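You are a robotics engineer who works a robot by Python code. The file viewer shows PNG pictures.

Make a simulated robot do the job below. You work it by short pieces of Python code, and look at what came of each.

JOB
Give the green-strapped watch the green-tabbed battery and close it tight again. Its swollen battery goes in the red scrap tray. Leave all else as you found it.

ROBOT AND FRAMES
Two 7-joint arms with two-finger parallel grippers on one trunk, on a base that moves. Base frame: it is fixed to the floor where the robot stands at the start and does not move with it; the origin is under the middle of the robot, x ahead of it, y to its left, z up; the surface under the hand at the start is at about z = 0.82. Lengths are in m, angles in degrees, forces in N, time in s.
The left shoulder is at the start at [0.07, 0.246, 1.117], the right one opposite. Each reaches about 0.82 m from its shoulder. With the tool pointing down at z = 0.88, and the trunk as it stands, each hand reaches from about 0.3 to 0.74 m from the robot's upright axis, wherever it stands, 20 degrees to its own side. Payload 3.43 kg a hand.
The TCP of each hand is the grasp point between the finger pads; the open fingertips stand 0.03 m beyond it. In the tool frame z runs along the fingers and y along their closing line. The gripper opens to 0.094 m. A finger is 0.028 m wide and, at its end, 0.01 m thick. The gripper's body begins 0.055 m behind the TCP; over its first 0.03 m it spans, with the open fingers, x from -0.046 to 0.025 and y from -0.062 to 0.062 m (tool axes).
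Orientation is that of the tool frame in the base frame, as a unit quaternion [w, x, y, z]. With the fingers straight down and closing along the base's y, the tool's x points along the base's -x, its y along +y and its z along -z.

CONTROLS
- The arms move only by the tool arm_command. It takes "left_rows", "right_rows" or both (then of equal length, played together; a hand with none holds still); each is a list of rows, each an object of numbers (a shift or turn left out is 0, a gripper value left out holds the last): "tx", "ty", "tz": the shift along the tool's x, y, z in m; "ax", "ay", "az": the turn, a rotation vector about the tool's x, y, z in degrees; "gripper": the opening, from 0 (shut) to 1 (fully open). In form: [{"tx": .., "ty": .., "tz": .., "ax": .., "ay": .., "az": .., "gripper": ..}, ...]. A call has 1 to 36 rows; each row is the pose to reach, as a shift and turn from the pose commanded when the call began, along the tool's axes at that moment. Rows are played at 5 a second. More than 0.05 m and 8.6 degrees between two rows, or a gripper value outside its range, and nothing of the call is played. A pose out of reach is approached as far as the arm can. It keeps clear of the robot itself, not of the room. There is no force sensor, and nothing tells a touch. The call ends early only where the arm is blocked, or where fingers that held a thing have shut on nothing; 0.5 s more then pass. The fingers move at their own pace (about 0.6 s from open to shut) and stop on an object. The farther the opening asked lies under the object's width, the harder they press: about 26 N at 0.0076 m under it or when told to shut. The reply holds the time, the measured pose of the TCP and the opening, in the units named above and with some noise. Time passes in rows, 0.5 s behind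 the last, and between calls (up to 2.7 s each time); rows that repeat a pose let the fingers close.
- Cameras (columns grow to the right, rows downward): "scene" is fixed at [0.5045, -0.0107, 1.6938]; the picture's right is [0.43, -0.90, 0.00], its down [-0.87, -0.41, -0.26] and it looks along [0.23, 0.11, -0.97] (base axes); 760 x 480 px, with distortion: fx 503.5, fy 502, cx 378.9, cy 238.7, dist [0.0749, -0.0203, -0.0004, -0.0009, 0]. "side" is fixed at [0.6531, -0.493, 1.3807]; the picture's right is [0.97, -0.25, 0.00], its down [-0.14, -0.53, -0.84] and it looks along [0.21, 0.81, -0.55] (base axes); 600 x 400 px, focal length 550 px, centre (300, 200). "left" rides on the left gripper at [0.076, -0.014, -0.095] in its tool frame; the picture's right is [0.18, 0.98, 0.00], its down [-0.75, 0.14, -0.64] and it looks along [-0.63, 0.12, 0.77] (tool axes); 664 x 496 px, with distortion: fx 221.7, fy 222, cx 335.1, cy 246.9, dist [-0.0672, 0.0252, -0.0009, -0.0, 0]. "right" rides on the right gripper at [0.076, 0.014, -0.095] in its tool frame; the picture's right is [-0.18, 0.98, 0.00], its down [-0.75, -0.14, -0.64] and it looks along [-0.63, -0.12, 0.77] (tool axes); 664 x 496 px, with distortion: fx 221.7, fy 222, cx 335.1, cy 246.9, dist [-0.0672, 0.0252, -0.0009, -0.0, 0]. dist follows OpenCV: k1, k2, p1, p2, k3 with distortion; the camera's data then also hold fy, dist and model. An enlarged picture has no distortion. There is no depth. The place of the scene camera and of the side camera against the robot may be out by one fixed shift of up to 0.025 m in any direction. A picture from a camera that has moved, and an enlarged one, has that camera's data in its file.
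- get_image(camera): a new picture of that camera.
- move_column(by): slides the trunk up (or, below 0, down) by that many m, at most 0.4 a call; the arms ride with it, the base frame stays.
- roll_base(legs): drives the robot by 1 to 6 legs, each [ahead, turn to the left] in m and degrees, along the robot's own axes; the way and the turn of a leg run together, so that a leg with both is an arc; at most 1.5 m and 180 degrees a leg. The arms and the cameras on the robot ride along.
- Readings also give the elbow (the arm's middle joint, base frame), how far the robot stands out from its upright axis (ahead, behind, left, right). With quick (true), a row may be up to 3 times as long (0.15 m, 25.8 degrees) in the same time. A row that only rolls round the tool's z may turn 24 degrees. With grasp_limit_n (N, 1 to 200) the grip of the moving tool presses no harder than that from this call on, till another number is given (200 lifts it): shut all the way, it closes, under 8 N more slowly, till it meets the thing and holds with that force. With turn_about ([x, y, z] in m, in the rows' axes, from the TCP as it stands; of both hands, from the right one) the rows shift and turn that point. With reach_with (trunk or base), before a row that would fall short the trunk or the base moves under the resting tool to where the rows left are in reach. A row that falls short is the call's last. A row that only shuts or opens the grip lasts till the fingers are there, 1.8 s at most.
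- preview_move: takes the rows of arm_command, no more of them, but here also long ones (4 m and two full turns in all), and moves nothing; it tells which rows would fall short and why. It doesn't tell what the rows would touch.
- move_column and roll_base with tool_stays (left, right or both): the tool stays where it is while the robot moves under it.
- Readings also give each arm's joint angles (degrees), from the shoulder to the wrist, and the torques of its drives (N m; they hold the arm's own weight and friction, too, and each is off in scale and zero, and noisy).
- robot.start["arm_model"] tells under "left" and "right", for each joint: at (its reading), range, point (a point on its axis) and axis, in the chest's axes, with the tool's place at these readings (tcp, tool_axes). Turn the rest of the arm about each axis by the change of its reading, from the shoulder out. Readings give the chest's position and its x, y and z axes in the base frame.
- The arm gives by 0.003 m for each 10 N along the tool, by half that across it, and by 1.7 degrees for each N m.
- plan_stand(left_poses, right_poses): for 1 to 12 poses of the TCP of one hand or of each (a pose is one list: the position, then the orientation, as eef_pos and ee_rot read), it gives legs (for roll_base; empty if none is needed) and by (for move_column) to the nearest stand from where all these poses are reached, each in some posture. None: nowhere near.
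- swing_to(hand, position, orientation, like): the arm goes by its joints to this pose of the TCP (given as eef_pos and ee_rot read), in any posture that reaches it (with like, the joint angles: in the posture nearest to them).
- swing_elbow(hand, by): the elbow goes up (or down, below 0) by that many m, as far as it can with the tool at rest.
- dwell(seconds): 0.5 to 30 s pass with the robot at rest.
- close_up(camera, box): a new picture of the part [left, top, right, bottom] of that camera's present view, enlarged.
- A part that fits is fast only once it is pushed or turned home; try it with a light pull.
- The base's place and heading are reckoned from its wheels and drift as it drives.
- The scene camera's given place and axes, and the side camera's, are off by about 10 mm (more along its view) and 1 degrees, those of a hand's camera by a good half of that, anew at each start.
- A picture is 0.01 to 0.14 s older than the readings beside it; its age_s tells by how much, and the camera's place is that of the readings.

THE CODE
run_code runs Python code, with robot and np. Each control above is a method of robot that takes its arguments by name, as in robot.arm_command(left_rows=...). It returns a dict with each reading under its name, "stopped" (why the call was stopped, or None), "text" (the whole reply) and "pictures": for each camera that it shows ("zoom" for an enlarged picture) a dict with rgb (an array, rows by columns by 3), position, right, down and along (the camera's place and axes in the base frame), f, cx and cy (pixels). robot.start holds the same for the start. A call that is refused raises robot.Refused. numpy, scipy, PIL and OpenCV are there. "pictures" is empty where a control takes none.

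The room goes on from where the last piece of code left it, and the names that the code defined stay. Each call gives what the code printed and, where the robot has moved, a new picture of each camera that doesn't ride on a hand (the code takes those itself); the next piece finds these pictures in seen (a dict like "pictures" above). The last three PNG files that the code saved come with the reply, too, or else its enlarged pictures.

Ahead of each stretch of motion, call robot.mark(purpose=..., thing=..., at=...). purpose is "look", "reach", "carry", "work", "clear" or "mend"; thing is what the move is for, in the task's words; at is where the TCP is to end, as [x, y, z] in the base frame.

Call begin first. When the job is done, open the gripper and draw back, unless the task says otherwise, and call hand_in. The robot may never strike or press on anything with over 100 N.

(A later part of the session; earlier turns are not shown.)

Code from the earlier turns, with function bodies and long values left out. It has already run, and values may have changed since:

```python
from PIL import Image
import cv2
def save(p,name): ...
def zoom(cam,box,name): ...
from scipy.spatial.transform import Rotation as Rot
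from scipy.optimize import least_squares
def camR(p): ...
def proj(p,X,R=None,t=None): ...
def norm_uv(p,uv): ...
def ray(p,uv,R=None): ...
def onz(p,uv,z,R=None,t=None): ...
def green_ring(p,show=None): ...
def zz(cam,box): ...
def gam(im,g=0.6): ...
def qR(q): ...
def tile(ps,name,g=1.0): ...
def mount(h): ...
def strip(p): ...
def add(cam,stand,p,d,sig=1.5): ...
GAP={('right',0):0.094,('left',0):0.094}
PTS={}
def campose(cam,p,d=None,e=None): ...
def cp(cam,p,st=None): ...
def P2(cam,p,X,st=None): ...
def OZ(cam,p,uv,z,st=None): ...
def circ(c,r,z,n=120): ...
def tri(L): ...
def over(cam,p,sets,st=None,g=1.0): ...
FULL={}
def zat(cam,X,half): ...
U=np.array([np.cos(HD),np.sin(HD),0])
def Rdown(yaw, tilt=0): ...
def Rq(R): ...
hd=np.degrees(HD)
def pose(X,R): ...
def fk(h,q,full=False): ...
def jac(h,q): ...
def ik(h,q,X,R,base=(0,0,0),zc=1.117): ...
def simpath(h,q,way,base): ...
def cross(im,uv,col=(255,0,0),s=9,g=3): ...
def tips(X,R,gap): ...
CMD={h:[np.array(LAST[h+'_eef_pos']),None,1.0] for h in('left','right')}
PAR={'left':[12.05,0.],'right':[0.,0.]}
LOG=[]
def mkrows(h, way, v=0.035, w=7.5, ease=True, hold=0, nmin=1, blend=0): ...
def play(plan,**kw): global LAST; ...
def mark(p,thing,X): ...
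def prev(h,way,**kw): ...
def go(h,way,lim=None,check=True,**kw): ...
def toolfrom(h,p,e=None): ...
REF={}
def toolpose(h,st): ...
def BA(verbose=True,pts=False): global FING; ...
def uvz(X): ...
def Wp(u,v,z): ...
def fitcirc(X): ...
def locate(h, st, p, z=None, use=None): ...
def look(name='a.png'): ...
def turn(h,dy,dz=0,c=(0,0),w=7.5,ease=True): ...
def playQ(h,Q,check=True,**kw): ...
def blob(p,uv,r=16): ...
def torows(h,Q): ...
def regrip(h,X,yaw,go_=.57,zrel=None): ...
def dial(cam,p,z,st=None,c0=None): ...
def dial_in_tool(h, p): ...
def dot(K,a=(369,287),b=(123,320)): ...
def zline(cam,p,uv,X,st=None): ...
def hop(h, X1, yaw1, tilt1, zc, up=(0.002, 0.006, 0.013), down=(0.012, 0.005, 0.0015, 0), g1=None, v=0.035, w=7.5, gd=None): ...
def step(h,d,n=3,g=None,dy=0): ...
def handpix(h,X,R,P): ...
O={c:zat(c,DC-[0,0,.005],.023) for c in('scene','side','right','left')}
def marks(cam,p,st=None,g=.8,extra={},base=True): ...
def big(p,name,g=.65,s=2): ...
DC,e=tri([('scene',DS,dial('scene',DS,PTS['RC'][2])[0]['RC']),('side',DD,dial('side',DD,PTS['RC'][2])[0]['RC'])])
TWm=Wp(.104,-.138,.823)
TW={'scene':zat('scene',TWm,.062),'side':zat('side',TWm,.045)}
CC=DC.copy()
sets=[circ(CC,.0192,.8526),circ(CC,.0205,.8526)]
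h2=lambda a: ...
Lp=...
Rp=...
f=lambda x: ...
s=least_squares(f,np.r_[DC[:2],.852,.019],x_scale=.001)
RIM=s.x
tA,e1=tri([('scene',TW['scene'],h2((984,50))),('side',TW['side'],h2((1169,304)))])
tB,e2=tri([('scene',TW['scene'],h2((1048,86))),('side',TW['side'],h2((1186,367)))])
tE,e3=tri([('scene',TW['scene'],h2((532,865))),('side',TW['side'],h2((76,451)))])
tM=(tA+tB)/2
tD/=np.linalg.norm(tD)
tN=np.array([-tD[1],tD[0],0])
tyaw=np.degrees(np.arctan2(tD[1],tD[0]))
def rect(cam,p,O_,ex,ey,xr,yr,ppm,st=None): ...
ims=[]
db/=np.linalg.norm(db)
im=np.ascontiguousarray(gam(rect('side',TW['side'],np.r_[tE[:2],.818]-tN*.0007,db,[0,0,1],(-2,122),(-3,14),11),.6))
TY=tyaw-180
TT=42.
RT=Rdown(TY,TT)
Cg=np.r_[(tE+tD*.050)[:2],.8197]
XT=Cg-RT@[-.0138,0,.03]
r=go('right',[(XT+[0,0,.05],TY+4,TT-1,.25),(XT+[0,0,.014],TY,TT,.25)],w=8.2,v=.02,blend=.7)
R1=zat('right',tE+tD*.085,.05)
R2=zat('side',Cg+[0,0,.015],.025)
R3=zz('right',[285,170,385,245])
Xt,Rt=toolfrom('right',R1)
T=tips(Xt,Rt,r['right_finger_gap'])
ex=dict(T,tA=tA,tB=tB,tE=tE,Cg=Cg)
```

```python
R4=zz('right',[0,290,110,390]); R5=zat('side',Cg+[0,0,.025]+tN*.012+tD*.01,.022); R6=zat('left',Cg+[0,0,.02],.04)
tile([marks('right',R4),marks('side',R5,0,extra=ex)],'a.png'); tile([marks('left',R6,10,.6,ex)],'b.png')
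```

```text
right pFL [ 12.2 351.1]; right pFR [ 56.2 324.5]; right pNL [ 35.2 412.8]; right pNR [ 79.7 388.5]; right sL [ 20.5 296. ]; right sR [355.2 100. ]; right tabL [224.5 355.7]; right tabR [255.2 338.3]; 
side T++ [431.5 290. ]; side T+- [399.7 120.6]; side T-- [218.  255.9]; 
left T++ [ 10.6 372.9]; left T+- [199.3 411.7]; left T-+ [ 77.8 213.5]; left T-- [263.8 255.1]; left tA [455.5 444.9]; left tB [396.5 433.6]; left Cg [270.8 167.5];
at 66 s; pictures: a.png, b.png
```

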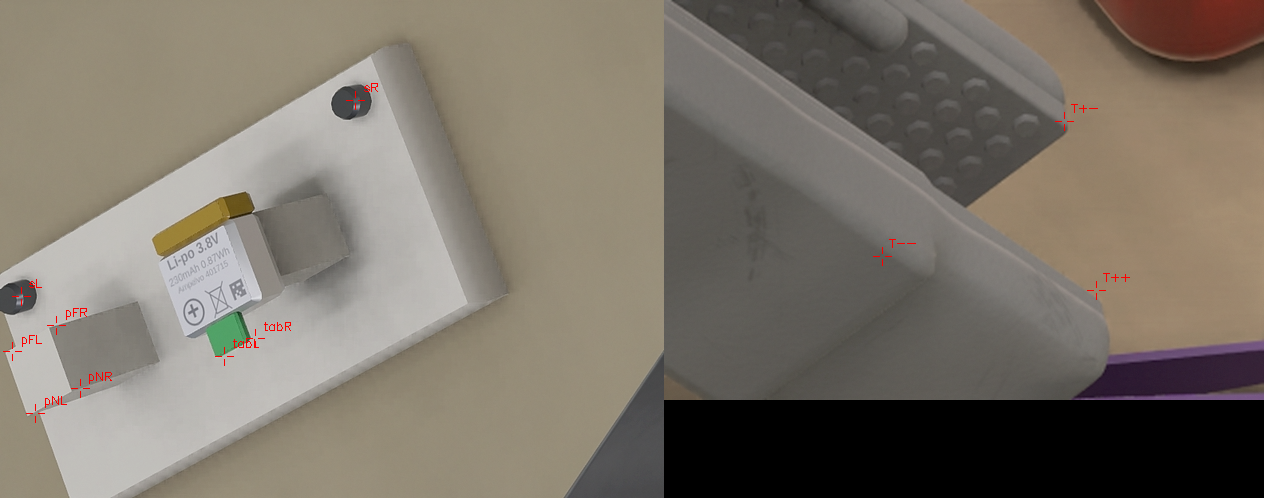

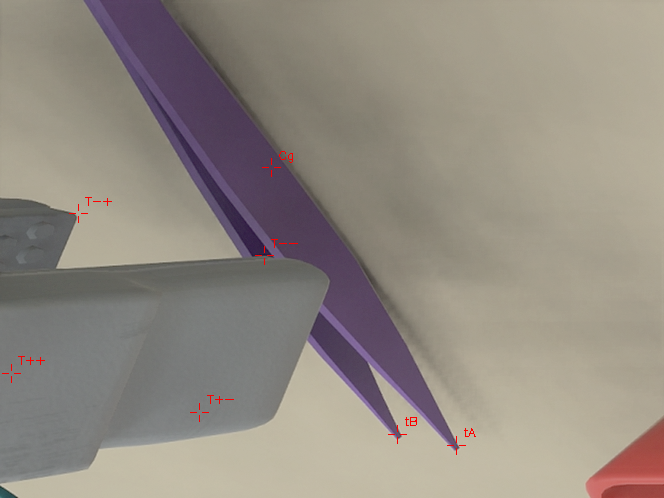

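```python
GAP[('right',11)]=.0234
add('right',11,R1,dict(tA=(277,71),tB=(320.5,60))); add('right',11,R3,{'F+-':(139,198),'F++':(421,143),'F--':(216,438)},2.5)
add('right',11,R4,dict(sR=(346,103),pFR=(50,328),pNR=(73,391),pNL=(29,415),tabL=(218,358),tabR=(248,341)),2)
add('scene',0,TW['scene'],dict(tA=h2((984,50)),tB=h2((1048,86)))); add('side',0,TW['side'],dict(tA=h2((1169,304)),tB=h2((1186,367))))
add('side',0,R5,{'T+-R11':(404,130)},2); add('left',10,R6,{'T-+R11':(77,213)},3)
PTS['tA']=tA.copy(); PTS['tB']=tB.copy()
BA()
sh=(PTS['tA']+PTS['tB']-tA-tB)/2; print('shift',sh*1000); tA=PTS['tA'].copy(); tB=PTS['tB'].copy(); tE=tE+sh; Cg=Cg+sh
Xt,Rt=toolpose('right',11); Cn=Xt+Rt@[-.0138,0,.03]; d=Cg-Cn; print(uvz(Cn),uvz(Cg),np.array([d@tD,d@tN,d[2]])*1000,np.degrees(Rot.from_matrix(Rt@RT.T).as_rotvec()))
```

```text
cost 71.33668711845053 402 fing [-0.22  0.76  0.05]
scene [ 0.63 -1.12  0.22] [ -5.4 -10.4   1.8] +- [0.21 0.15 0.09] [2.3 3.2 1.5]
side [ 0.1  -0.03 -0.02] [ 8.4 11.3 13. ] +- [0.09 0.1  0.1 ] [1.4 1.3 1.6]
left [ 0.07  0.02 -0.38] [-2.4  1.6  1. ] +- [0.14 0.12 0.09] [0.3 0.5 0.5]
right [-0.44 -0.52  0.62] [ 3.1 -3.  10. ] +- [0.12 0.08 0.08] [0.2 0.5 0.6]
('left', 0) [-0.04  0.03  0.1 ] [ 0.05 -0.06 -0.5 ]
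('left', 1) [ 0.05 -0.    0.  ] [-0.05  0.63  0.15]
('left', 2) [-0.04 -0.04  0.02] [-0.76 -0.48 -0.24]
('left', 10) [ 0.   -0.01  0.04] [ 0.11 -0.05  0.32]
('right', 0) [-0.04  0.01 -0.06] [-1.01 -1.55 -0.31]
('right', 1) [ 0.01 -0.02  0.03] [0.1  0.15 0.31]
('right', 2) [ 0.04 -0.01 -0.  ] [ 0.24  0.34 -0.09]
('right', 10) [ 0.01  0.   -0.01] [0.06 0.3  0.31]
('right', 11) [-0.02  0.01 -0.02] [ 0.26 -0.87  0.06]
RC [  0.66  -1.1  855.41] [0.4 0.4 0.6]
[('side', 0, 'stub', [0.8, 8.3]), ('right', 2, 'T++L2', [-10.8, -0.4]), ('left', 10, 'ogNL', [0.7, 3.1])]
shift [0.2257188  0.2325748  0.42445874]
[[  95.91 -135.    836.13]] [[  95.52 -134.55  820.12]] [ -0.51633724   0.29483625 -16.0082208 ] [ 0.43081485 -0.19387224 -0.08132308]
at 66 s; pictures: none, as the robot has not moved
```

```python
Q=step('right',d,4); Q[:,5]=[.25,.16,.16,.16]; Q=np.vstack([Q,Q[-1],np.r_[Q[-1,:5],.0058/.094]])
r=playQ('right',Q); QTW=Q[-1].copy()
BOXT=[290,118,360,172]
def twlook(name='a.png'):
    a=zz('right',BOXT); b=zz('right',[295,175,375,245]); tile([a,b],name,.7); return a,b
T0=twlook(); b=zat('side',Cg+tD*.012,.045); c=zat('left',Cg+tD*.012,.06); tile([b,c],'b.png',.7)
```

```text
right t 67.5 cmd [  85.57 -131.1   849.22] [-186.99   42.      0.06] err mm [-0.3 -1.4  3.3] deg [ 0.32 -0.41  0.  ] gap 0.0054 
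   q [108.9, 29.3, 47.4, 111.4, 25.8, 77.7, 96.4] tau [13.1, -0.06, 5.63, -1.9, -0.25, 0.44, 0.1] chest z 1.1212
at 68 s; pictures: scene, side, a.png, b.png
```

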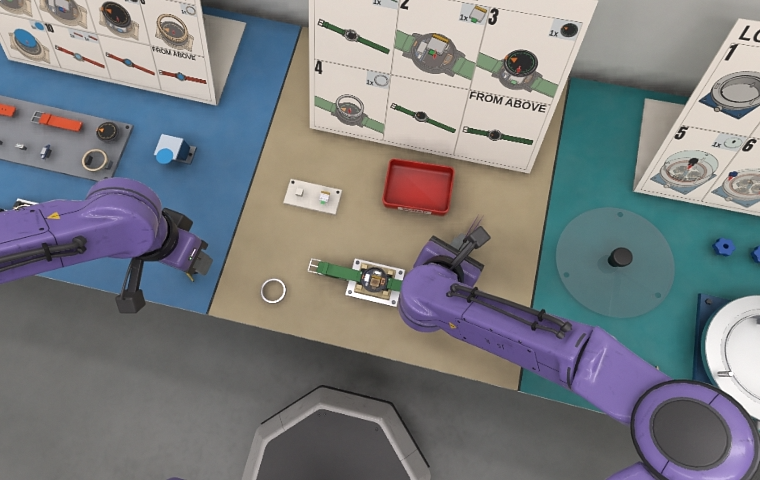

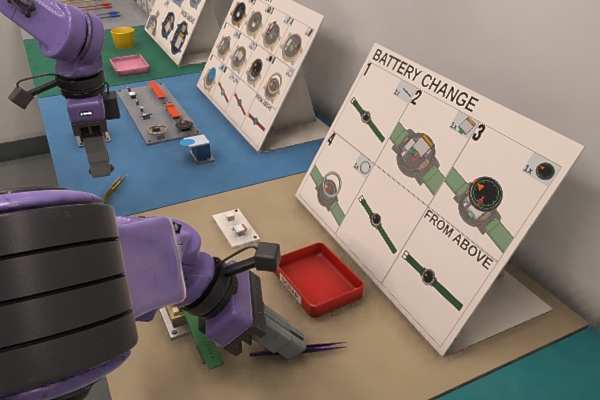

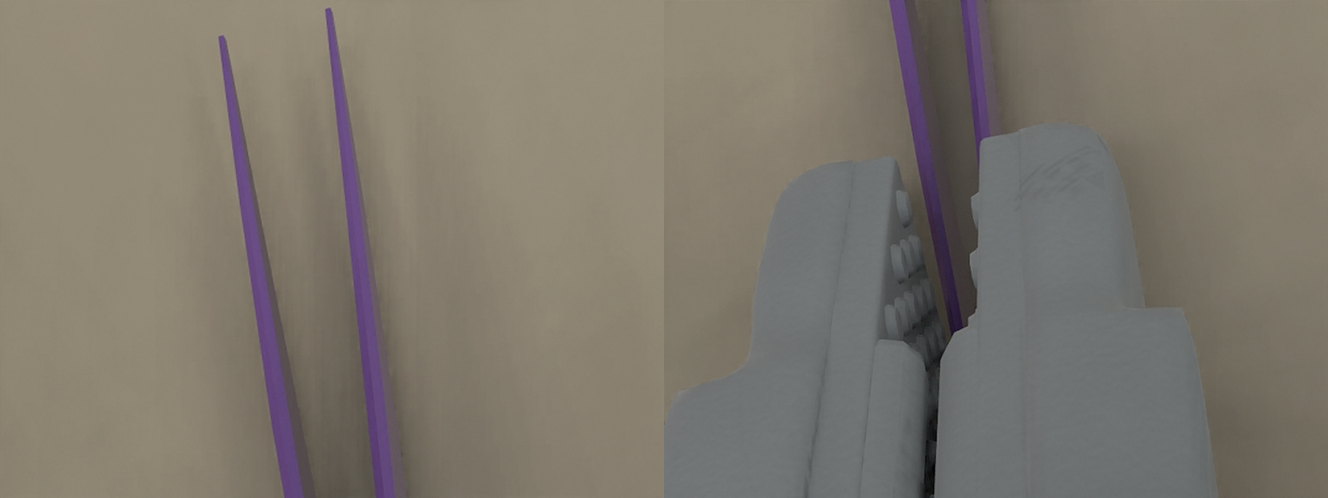

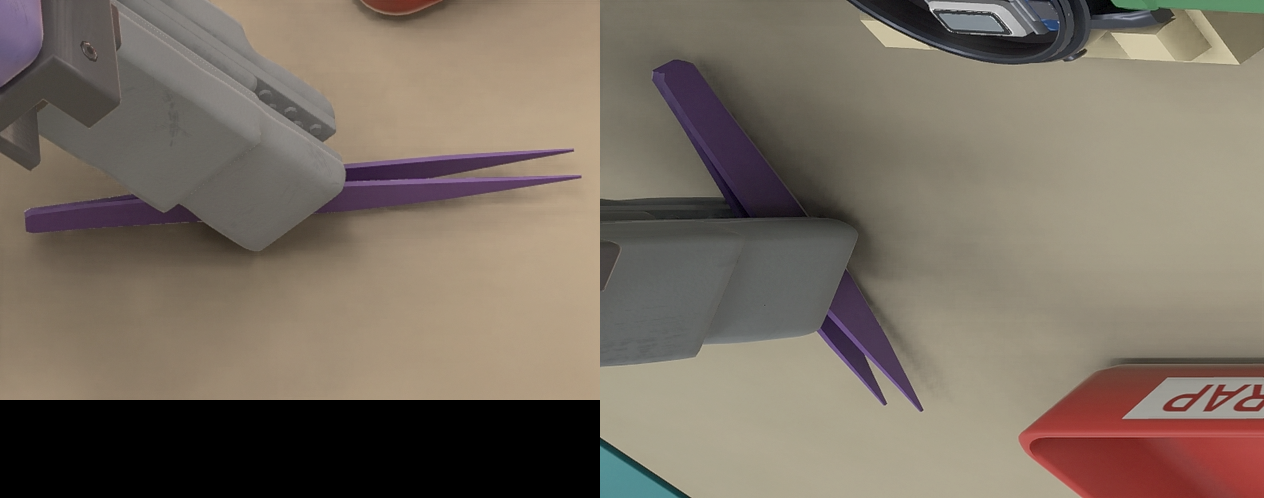

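```python
P=OZ('right',T0[0],[(222,36),(328,8)],tA[2]); print('tip centres apart',np.linalg.norm(P[0]-P[1]))
Xt,Rt=toolfrom('right',T0[0]); print((P-Xt)@Rt*1000)
BOXT=[280,105,350,159]
T0=twlook('b.png')
mark('carry','tweezers',CMD['right'][0]+[0,0,.008])
r=playQ('right',step('right',[0,0,.008],3),check=False)
T1=twlook(); b=zat('side',Cg+tD*.012,.045); c=zat('left',Cg+tD*.012,.06); tile([b,c],'c.png',.7)
```

```text
tip centres apart 0.008084167644426325
[[44.28249899 -4.157745   79.09020019]
 [44.47721191  3.92335875 79.19797551]]
right t 68.5 cmd [  85.57 -131.1   857.22] [-186.99   42.      0.06] err mm [0.1 0.7 1.9] deg [ 0.37 -0.3  -0.1 ] gap 0.0054 
   q [109.8, 29.8, 47.8, 111.7, 26.7, 77.7, 95.5] tau [14.26, 0.23, 7.02, -2.07, -0.46, 0.5, 0.14] chest z 1.1212
at 69 s; pictures: scene, side, b.png, a.png, c.png
```

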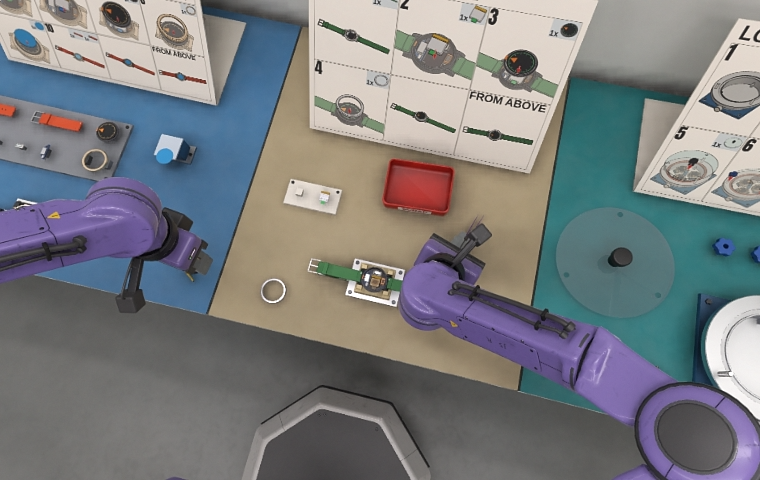

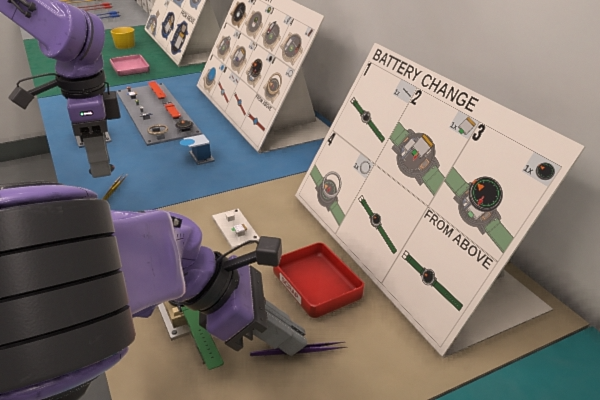

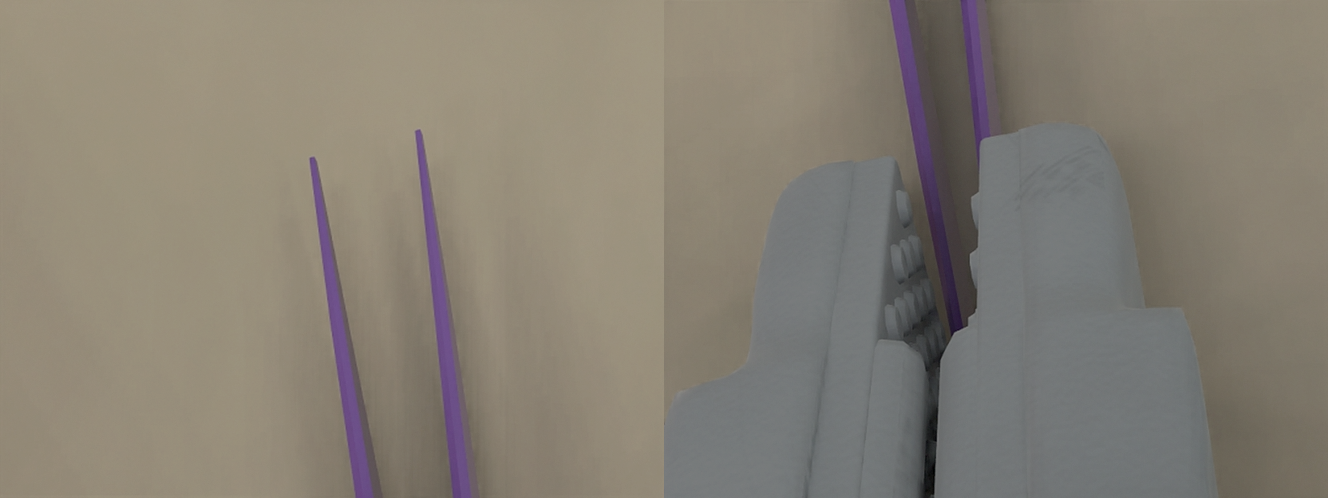

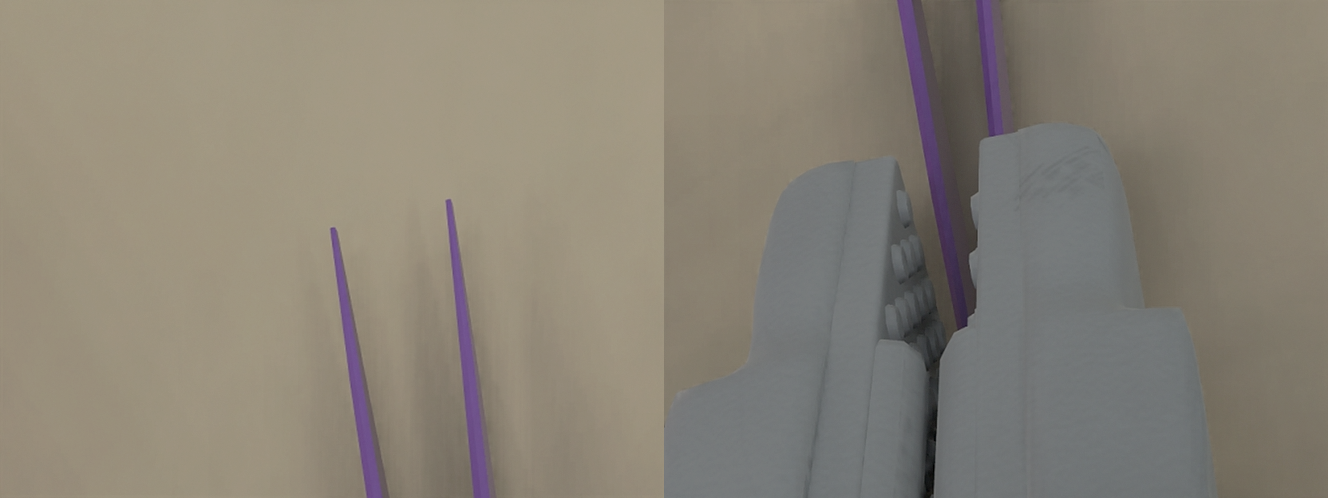

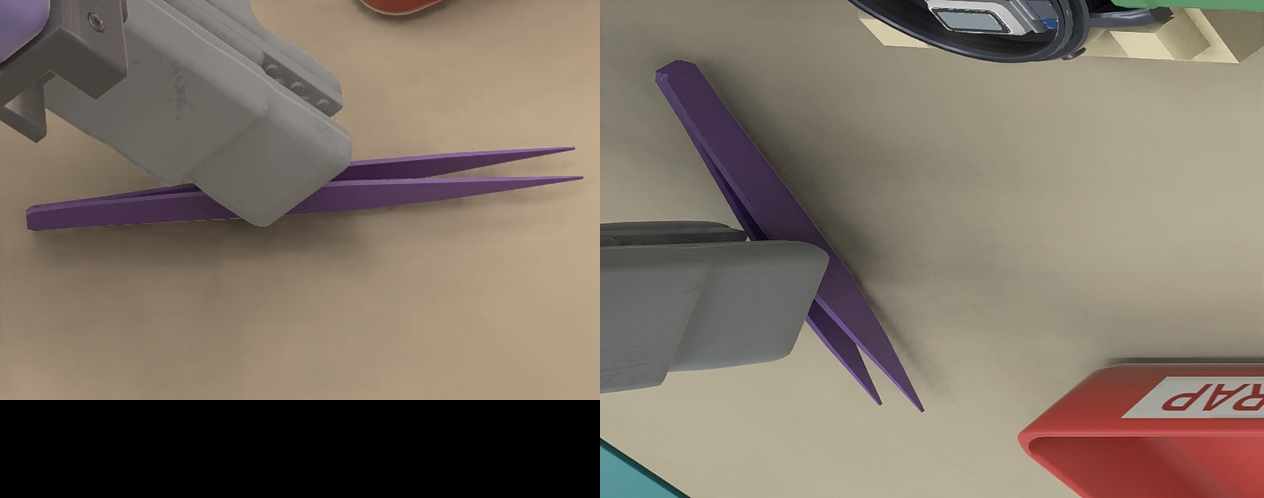

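```python
XT2=QTW[:3]-tD*.046
mark('mend','tweezers, by their joined end',XT2)
q=np.r_[CMD['right'][0],PAR['right'],.15]
Q=step('right',XT2-CMD['right'][0],5,g=.15); Q[:,2]=q[2]+(XT2[2]-q[2])*np.array([0,.1,.4,.8,1]); Q=np.vstack([q,Q])
r=playQ('right',Q)
a=zz('right',[280,120,390,250]); b=zat('side',tE+tD*.01,.025); c=zat('left',tE+tD*.01,.03)
Xt,Rt=toolfrom('right',a); ex=dict(tips(Xt,Rt,r['right_finger_gap']),tE=tE,h=tE+tD*.0145); print(uvz(Xt+Rt@[-.0138,0,.03]))
tile([marks('right',a,extra=ex,base=False),marks('side',b,0,.7,ex,False),marks('left',c,10,.7,ex,False)],'a.png')
```

```text
right t 70.5 cmd [  42.05 -116.19  849.22] [-186.99   42.      0.15] err mm [ 2.  -0.2  2.9] deg [ 0.36 -0.45 -0.11] gap 0.0147 
   q [110.1, 27.7, 47.0, 118.5, 22.8, 83.6, 100.8] tau [11.44, -0.3, 5.24, -0.42, 0.11, 0.17, 0.18] chest z 1.1213
[[  54.36 -119.91  820.96]]
right T++ [353.4 283. ]; right T+- [249.4 302.2]; right T-+ [382.5 427.4]; right T-- [290.6 442.2]; right tE [342.6 470.1]; right h [330.1 386.1]; 
side T++ [434.9 145.9]; side T+- [423.3  45.5]; side T-+ [274.7 266.3]; side T-- [266.3 164.8]; side tE [218.4 209.1]; side h [335.2 197.1]; 
left T+- [167.8 444. ]; left T-+ [ 91.  190.8]; left T-- [257.9 232.4]; left tE [117.7 182.9]; left h [179.1 271.9];
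at 70 s; pictures: scene, side, a.png
```

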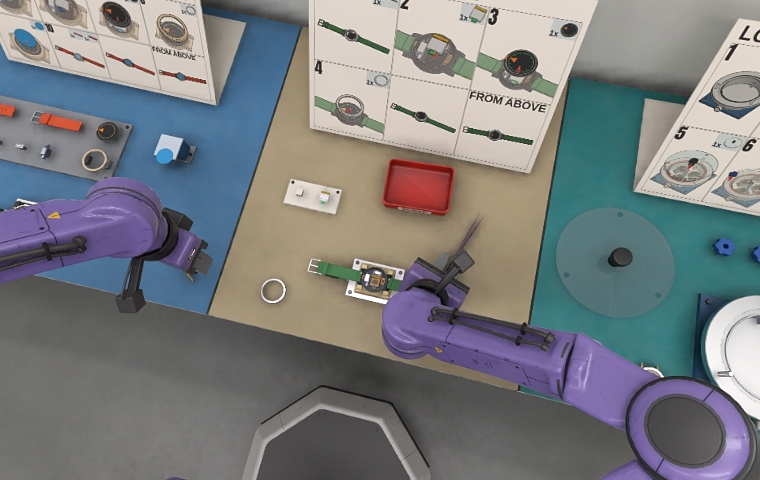

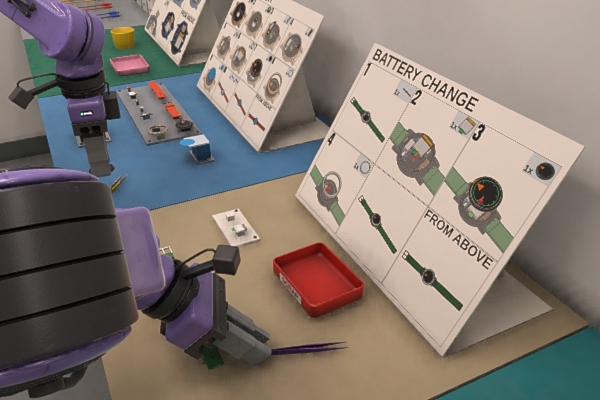

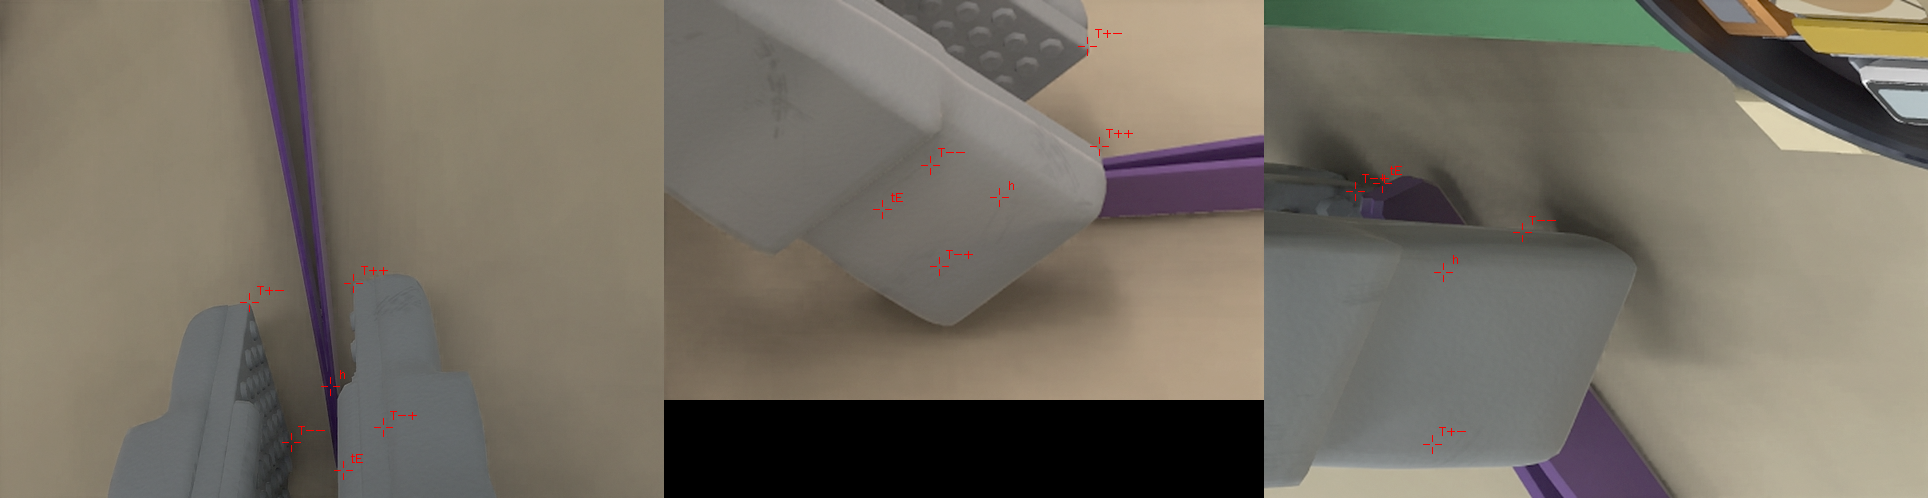

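```python
r=playQ('right',step('right',[0,0,0],1,g=0),check=False,grasp_limit_n=8); QTW2=LOG[-1][1].copy()
BOXT=[270,55,340,109]
T2=twlook('b.png')
mark('carry','tweezers',CMD['right'][0]+[0,0,.015])
r=playQ('right',step('right',[0,0,.015],3),check=False)
T3=twlook(); b=zat('side',Cg+tD*.012+[0,0,.01],.045); c=zat('left',Cg+tD*.012+[0,0,.01],.06); tile([b,c],'c.png',.7)
```

```text
right t 71.4 cmd [  42.05 -116.19  849.22] [-186.99   42.      0.  ] err mm [-0.6  2.1  2.4] deg [ 0.09 -0.14  0.03] gap 0.0008 
   q [110.2, 27.6, 47.1, 118.6, 23.3, 83.8, 100.5] tau [11.96, 0.83, 5.91, -2.03, -0.24, 0.23, 0.07] chest z 1.121
right t 72.5 cmd [  42.05 -116.19  864.22] [-186.99   42.      0.  ] err mm [2.2 1.  0.3] deg [0.21 0.18 0.06] gap 0.0007 
   q [112.0, 28.6, 47.9, 119.6, 25.1, 84.0, 98.9] tau [13.87, 0.88, 6.31, -2.29, -0.63, 0.51, 0.05] chest z 1.1216
at 72 s; pictures: scene, side, b.png, a.png, c.png
```

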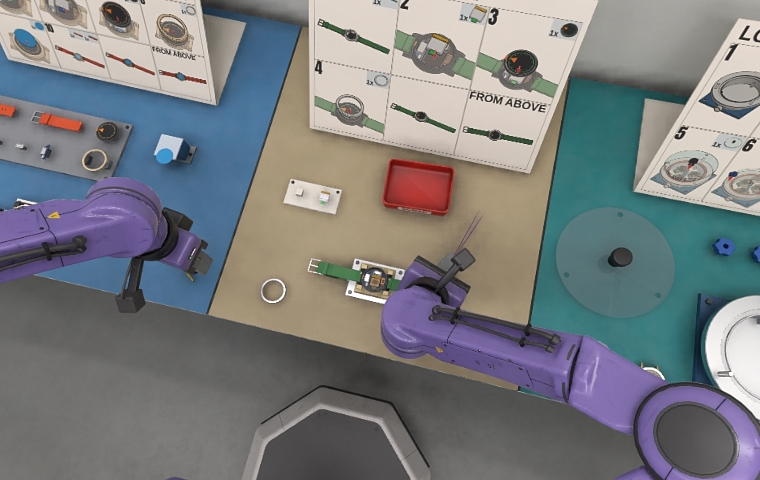

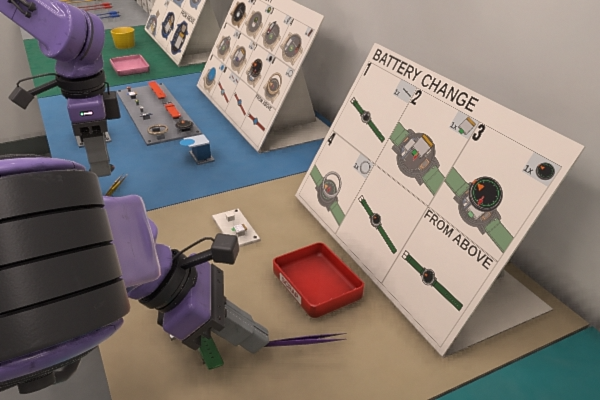

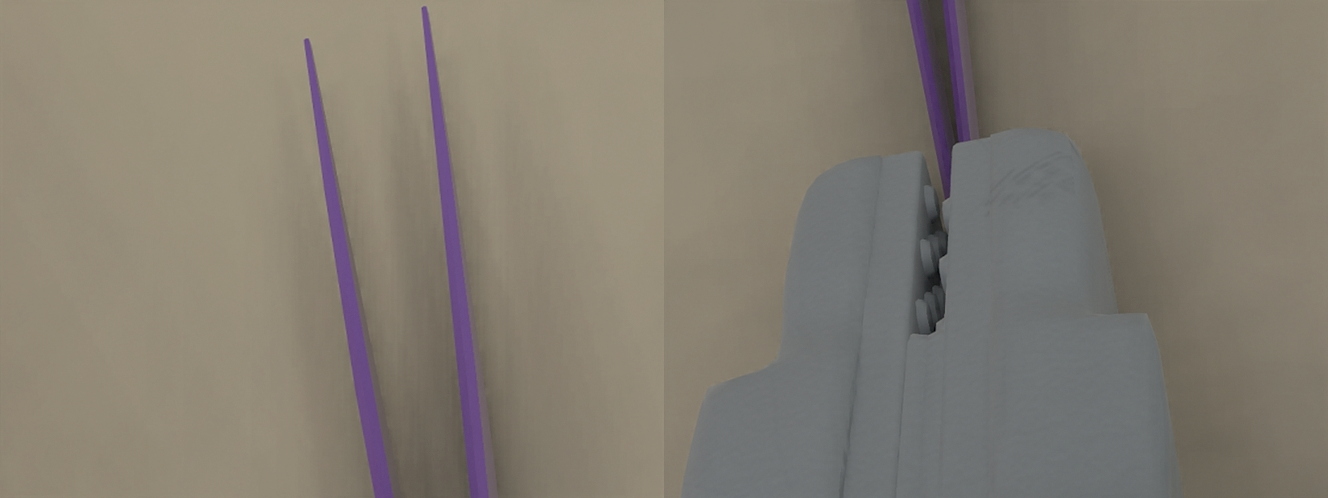

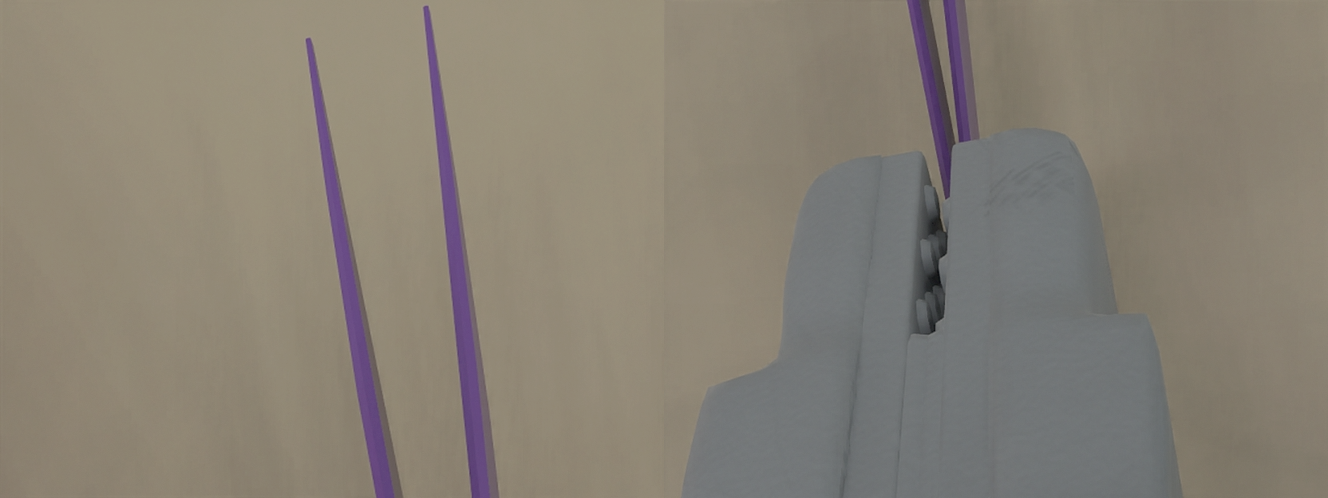

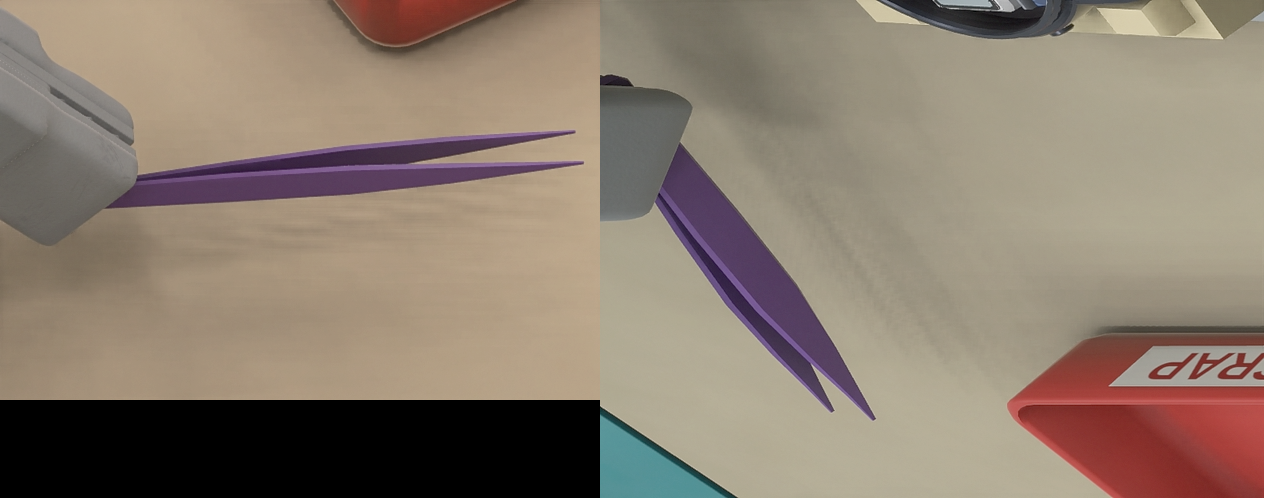

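```python
def fix(h,st,p):
    q=dict(p); q.update({k:REF[(h,st)][k] for k in('position','right','down','along')}); return q
A_,e1=tri([('side',b,(575,132),0),('left',fix('left',10,c),(274,419),10),('right',T3[0],(308,38))]); B_,e2=tri([('side',b,(584,163),0),('left',fix('left',10,c),(232,411),10),('right',T3[0],(426,6))])
Xt,Rt=toolfrom('right',T3[0]); TIPS=(np.array([A_,B_])-Xt)@Rt; print(TIPS*1000,e1,e2); TIP=TIPS.mean(0)
for n in('otNL','otNR','cR','cL','ogFL','ogFR','stub','nN','nF'): print(n,uvz(PTS[n])[0])
TAB=(PTS['otNL']+PTS['otNR'])/2
XH=TAB+U*.0026; XH[2]=.859
def tippath(h,c,way,w=7.5,v=.03,blend=.8):
    # way: (tip position, yaw, tilt); the TCP follows
    old=CMD[h][0].copy(); CMD[h][0]=old+CMD[h][1]@c
    try: Q=mkrows(h,[(a[0],a[1],a[2],CMD[h][2]) for a in way],w=w,v=v,blend=blend)[1]
    finally: CMD[h][0]=old
    for q in Q: q[:3]-=Rdown(q[3],q[4])@c
    return Q
t0=CMD['right'][0]+CMD['right'][1]@TIP
Q=tippath('right',TIP,[(np.r_[(t0*.75+XH*.25)[:2],.885],TY+4,27),(XH+[0.003,-.005,.022],hd-181,-22),(XH-[0,0,.002],hd-180,-28)],w=5,v=.018)
print(len(Q)); print(np.c_[uvz(Q[:,:3]),Q[:,3:5].round(1),uvz(np.array([q[:3]+Rdown(q[3],q[4])@TIP for q in Q]))])
ax=Rdown(hd-180,-28)@np.array([np.cos(np.radians(42)),0,np.sin(np.radians(42))]); print(ax)
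Q2=np.vstack([Q,Q[-1]+np.r_[0,0,-.012,0,0,0],Q[-1]+np.r_[0,0,-.012,0,0,0]+np.r_[ax*.025,0,0,0]])
print(robot.preview_move(right_rows=torows('right',Q2))['text'])
```

```text
[[ 78.47697165  -4.38236915 109.13755403]
 [ 78.53124349   5.04309269 109.18678973]] [np.float64(0.4), np.float64(0.32), np.float64(0.59)] [np.float64(0.39), np.float64(0.36), np.float64(0.59)]
otNL [-16.47   0.85 849.98]
otNR [-16.45  -5.96 849.96]
cR [ -2.72  -6.45 850.18]
cL [ -1.93   0.83 850.25]
ogFL [  6.8    5.15 849.86]
ogFR [  6.67 -10.31 849.9 ]
stub [-12.64   3.03 847.99]
nN [ -3.07  18.8  850.59]
nF [  3.91  18.86 850.53]
18
[[  38.99 -114.09  870.53 -186.7    40.9   162.84 -156.14  839.35]
 [  33.04 -109.9   883.11 -186.1    38.6   156.06 -150.24  846.79]
 [  24.51 -103.7   901.86 -185.2    35.2   145.87 -141.39  857.95]
 [  16.4   -97.53  920.42 -184.3    31.8   135.62 -132.48  868.99]
 [   8.31  -91.09  938.14 -183.3    28.1   124.64 -123.    878.75]
 [  -0.14  -84.07  952.35 -182.     23.6   111.99 -112.23  883.69]
 [  -7.72  -77.2   962.14 -180.7    18.9    99.19 -101.45  884.28]
 [ -14.39  -70.31  970.5  -179.4    14.2    86.47  -90.76  883.96]
 [ -20.26  -63.24  978.22 -178.      9.5    73.75  -80.08  883.57]
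 [ -25.39  -55.95  985.32 -176.7     4.9    61.04  -69.4   883.19]
 [ -29.84  -48.37  991.73 -175.4     0.2    48.32  -58.71  882.81]
 [ -33.68  -40.45  997.41 -174.     -4.5    35.61  -48.03  882.43]
 [ -36.97  -32.16 1002.33 -172.7    -9.2    22.89  -37.35  882.05]
 [ -39.74  -23.47 1006.36 -171.4   -13.9    10.23  -26.69  881.58]
 [ -41.36  -14.72 1008.31 -170.1   -18.5    -1.69  -16.45  879.85]
 [ -39.14   -7.35 1003.63 -169.    -23.3   -10.17   -8.14  872.33]
 [ -34.62   -3.76  995.23 -168.4   -26.5   -12.97   -4.2   862.53]
 [ -31.92   -2.23  990.24 -168.1   -28.    -13.86   -2.56  857.  ]]
[ 0.33464275  0.07065413 -0.93969262]
every row is in reach
at 72 s; pictures: scene, side
```

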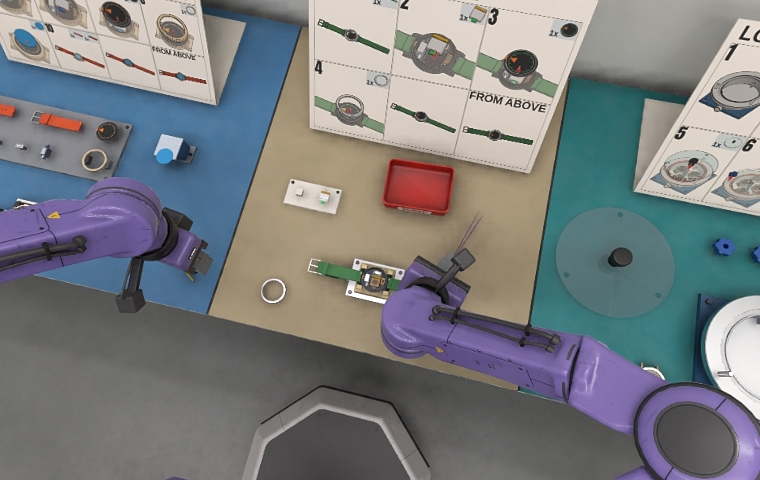

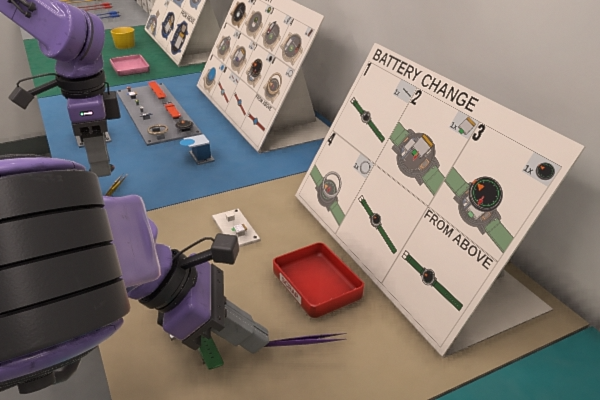

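```python
mark('reach','tab of the swollen battery, with the tweezers',Q[-1,:3])
r=playQ('right',Q,check=False)
def tablook(X=None,half=.014):
    X=TAB+U*.003+[0,0,.002] if X is None else X
    o={c:zat(c,X,half) for c in('right','left','side','scene')}
    tile([o['right'],o['left']],'a.png',.6); tile([o['side'],o['scene']],'b.png',.7); return o
V0=tablook()
```

```text
right t 76.5 cmd [-31.92  -2.23 990.24] [-168.08  -28.      0.  ] err mm [-1.2  0.1  2.4] deg [ 0.12 -0.19 -0.12] gap 0.0007 
   q [111.1, 17.3, 69.8, 84.8, 98.8, 113.2, 23.0] tau [15.03, 1.82, 7.5, -3.85, 0.42, 0.68, 0.1] chest z 1.1216
at 76 s; pictures: scene, side, a.png, b.png
```

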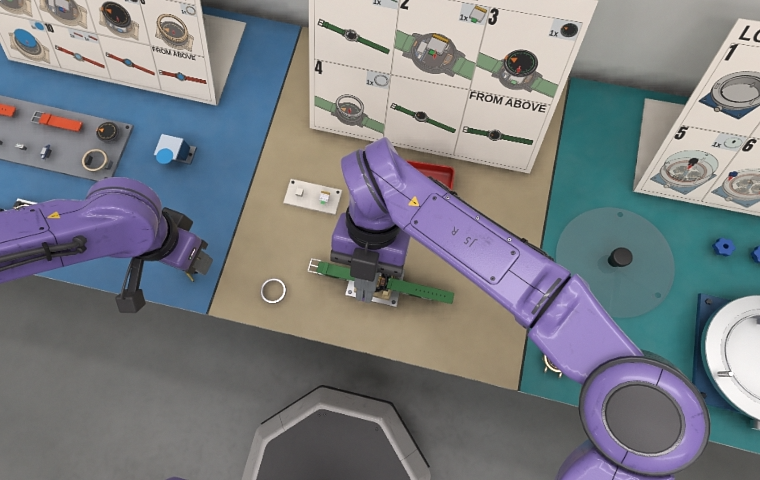

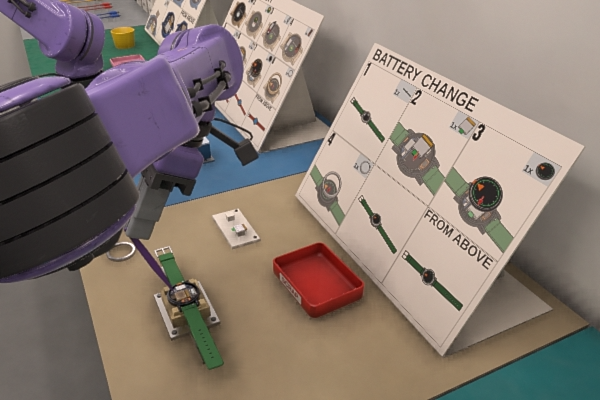

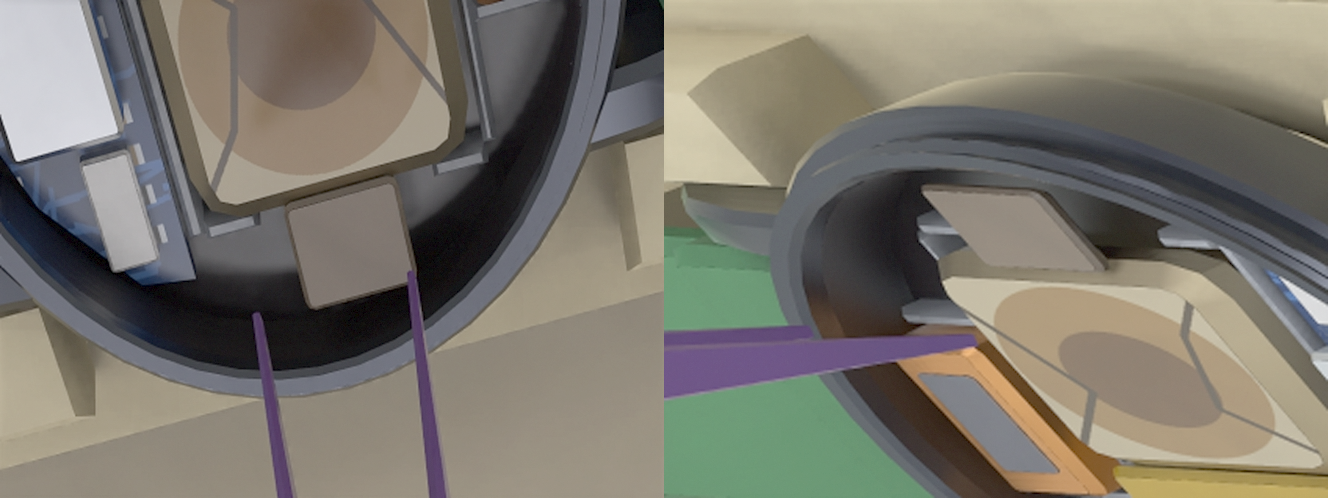

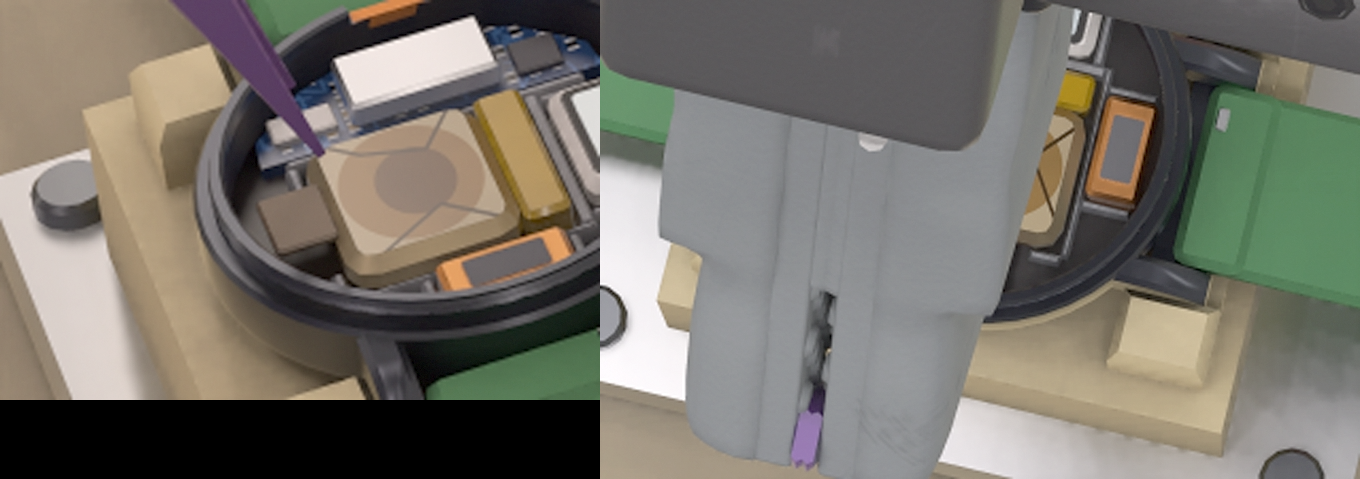

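```python
locate('right',12,V0['right'],use=dict(otNL=(310,309),otNR=(416,280),shNR=(118,135),shNL=(16,161),chip=(121,209)))
def tritips(o,st,l,s,r_):
    out=[]
    for i in(0,1):
        L=[x for x in [('left',fix('left',10,o['left']),l[i],10),('side',o['side'],s[i],0),('right',o['right'],r_[i],st)] if x[2] is not None]
        X,e=tri(L); out.append(X); print(uvz(X)[0],[float(a) for a in e])
    return np.array(out)
P=tritips(V0,12,[(312,341),(147,331)],[(294,86),(322,155)],[(257,313),(412,271)])
print(P2('left',fix('left',10,V0['left']),np.array([PTS['cR'],PTS['cL']]),10))
print(uvz(OZ('right',V0['right'],[(286,205),(395,177),(215,204),(435,148)],.8500,12)), uvz(OZ('right',V0['right'],[(222,215),(450,157)],.8488,12)), uvz(OZ('right',V0['right'],[(258,220),(436,170),(193,230),(490,140)],.8478,12)))
```

```text
[-11.69   2.5  859.88] [0.49, 0.06, 0.47]
[-11.8   -6.84 859.83] [0.53, 0.07, 0.57]
[[456.36884383 391.4526863 ]
 [583.33613707 409.04880303]]
[[-11.21   0.67 850.  ]
 [-11.27  -6.02 850.  ]
 [-10.28   4.77 850.  ]
 [-10.44  -8.68 850.  ]] [[-11.42   4.69 848.8 ]
 [-11.58  -9.38 848.8 ]] [[-12.56   2.78 847.8 ]
 [-12.46  -8.35 847.8 ]
 [-12.21   6.77 847.8 ]
 [-11.74 -11.85 847.8 ]]
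at 76 s; pictures: none, as the robot has not moved
```

```python
locate('left',12,V0['left'],use=dict(cR=(430,392),cL=(556,410),otNL=(377,191),otNR=(262,188)))
def tritips(o,st,l,s,r_):
    out=[]
    for i in(0,1):
        L=[x for x in [('left',o['left'],l[i],st),('side',o['side'],s[i],0),('right',o['right'],r_[i],st)] if x[2] is not None]
        X,e=tri(L); out.append(X); print(uvz(X)[0],[float(a) for a in e])
    return np.array(out)
P=tritips(V0,12,[(312,341),(147,331)],[(294,86),(322,155)],[(257,313),(412,271)])
Xt,Rt=toolpose('right',12); print((P-Xt)@Rt*1000)
# floor height: foot of the far wall in the side picture
for z in(.845,.846,.847):
    print(z,np.linalg.norm((OZ('scene',O['scene'],h2([(780,135),(900,157),(1040,262)]),z)-RIM[:3])[:,:2],axis=1),np.linalg.norm((OZ('side',O['side'],h2([(840,262),(900,305),(925,340)]),z)-RIM[:3])[:,:2],axis=1))
```

```text
[-11.58   2.88 859.39] [0.05, 0.07, 0.07]
[-11.68  -6.46 859.34] [0.05, 0.15, 0.17]
[[ 78.4964523   -4.71716699 107.56498577]
 [ 78.36085981   4.62968798 107.61833686]]
0.845 [0.01981567 0.02009223 0.01990034] [0.02022602 0.01994024 0.01963628]
0.846 [0.01960228 0.01990258 0.01977683] [0.01944132 0.01941994 0.01930954]
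0.847 [0.01938899 0.01971344 0.01965473] [0.01869411 0.01895379 0.01904455]
at 76 s; pictures: none, as the robot has not moved
```

```python
d=Wp(-.0135,-.0026,.8512)-P.mean(0)
r=playQ('right',step('right',d,3),check=False)
V1=tablook()
```

```text
right t 77.3 cmd [-33.8   -3.04 982.07] [-168.08  -28.      0.  ] err mm [-0.1 -0.6  1.9] deg [ 0.03 -0.32 -0.09] gap 0.0007 
   q [110.3, 17.7, 69.6, 85.5, 98.6, 112.0, 23.8] tau [15.2, 1.9, 7.53, -3.1, 0.4, 0.52, 0.2] chest z 1.1216
at 77 s; pictures: scene, side, a.png, b.png
```

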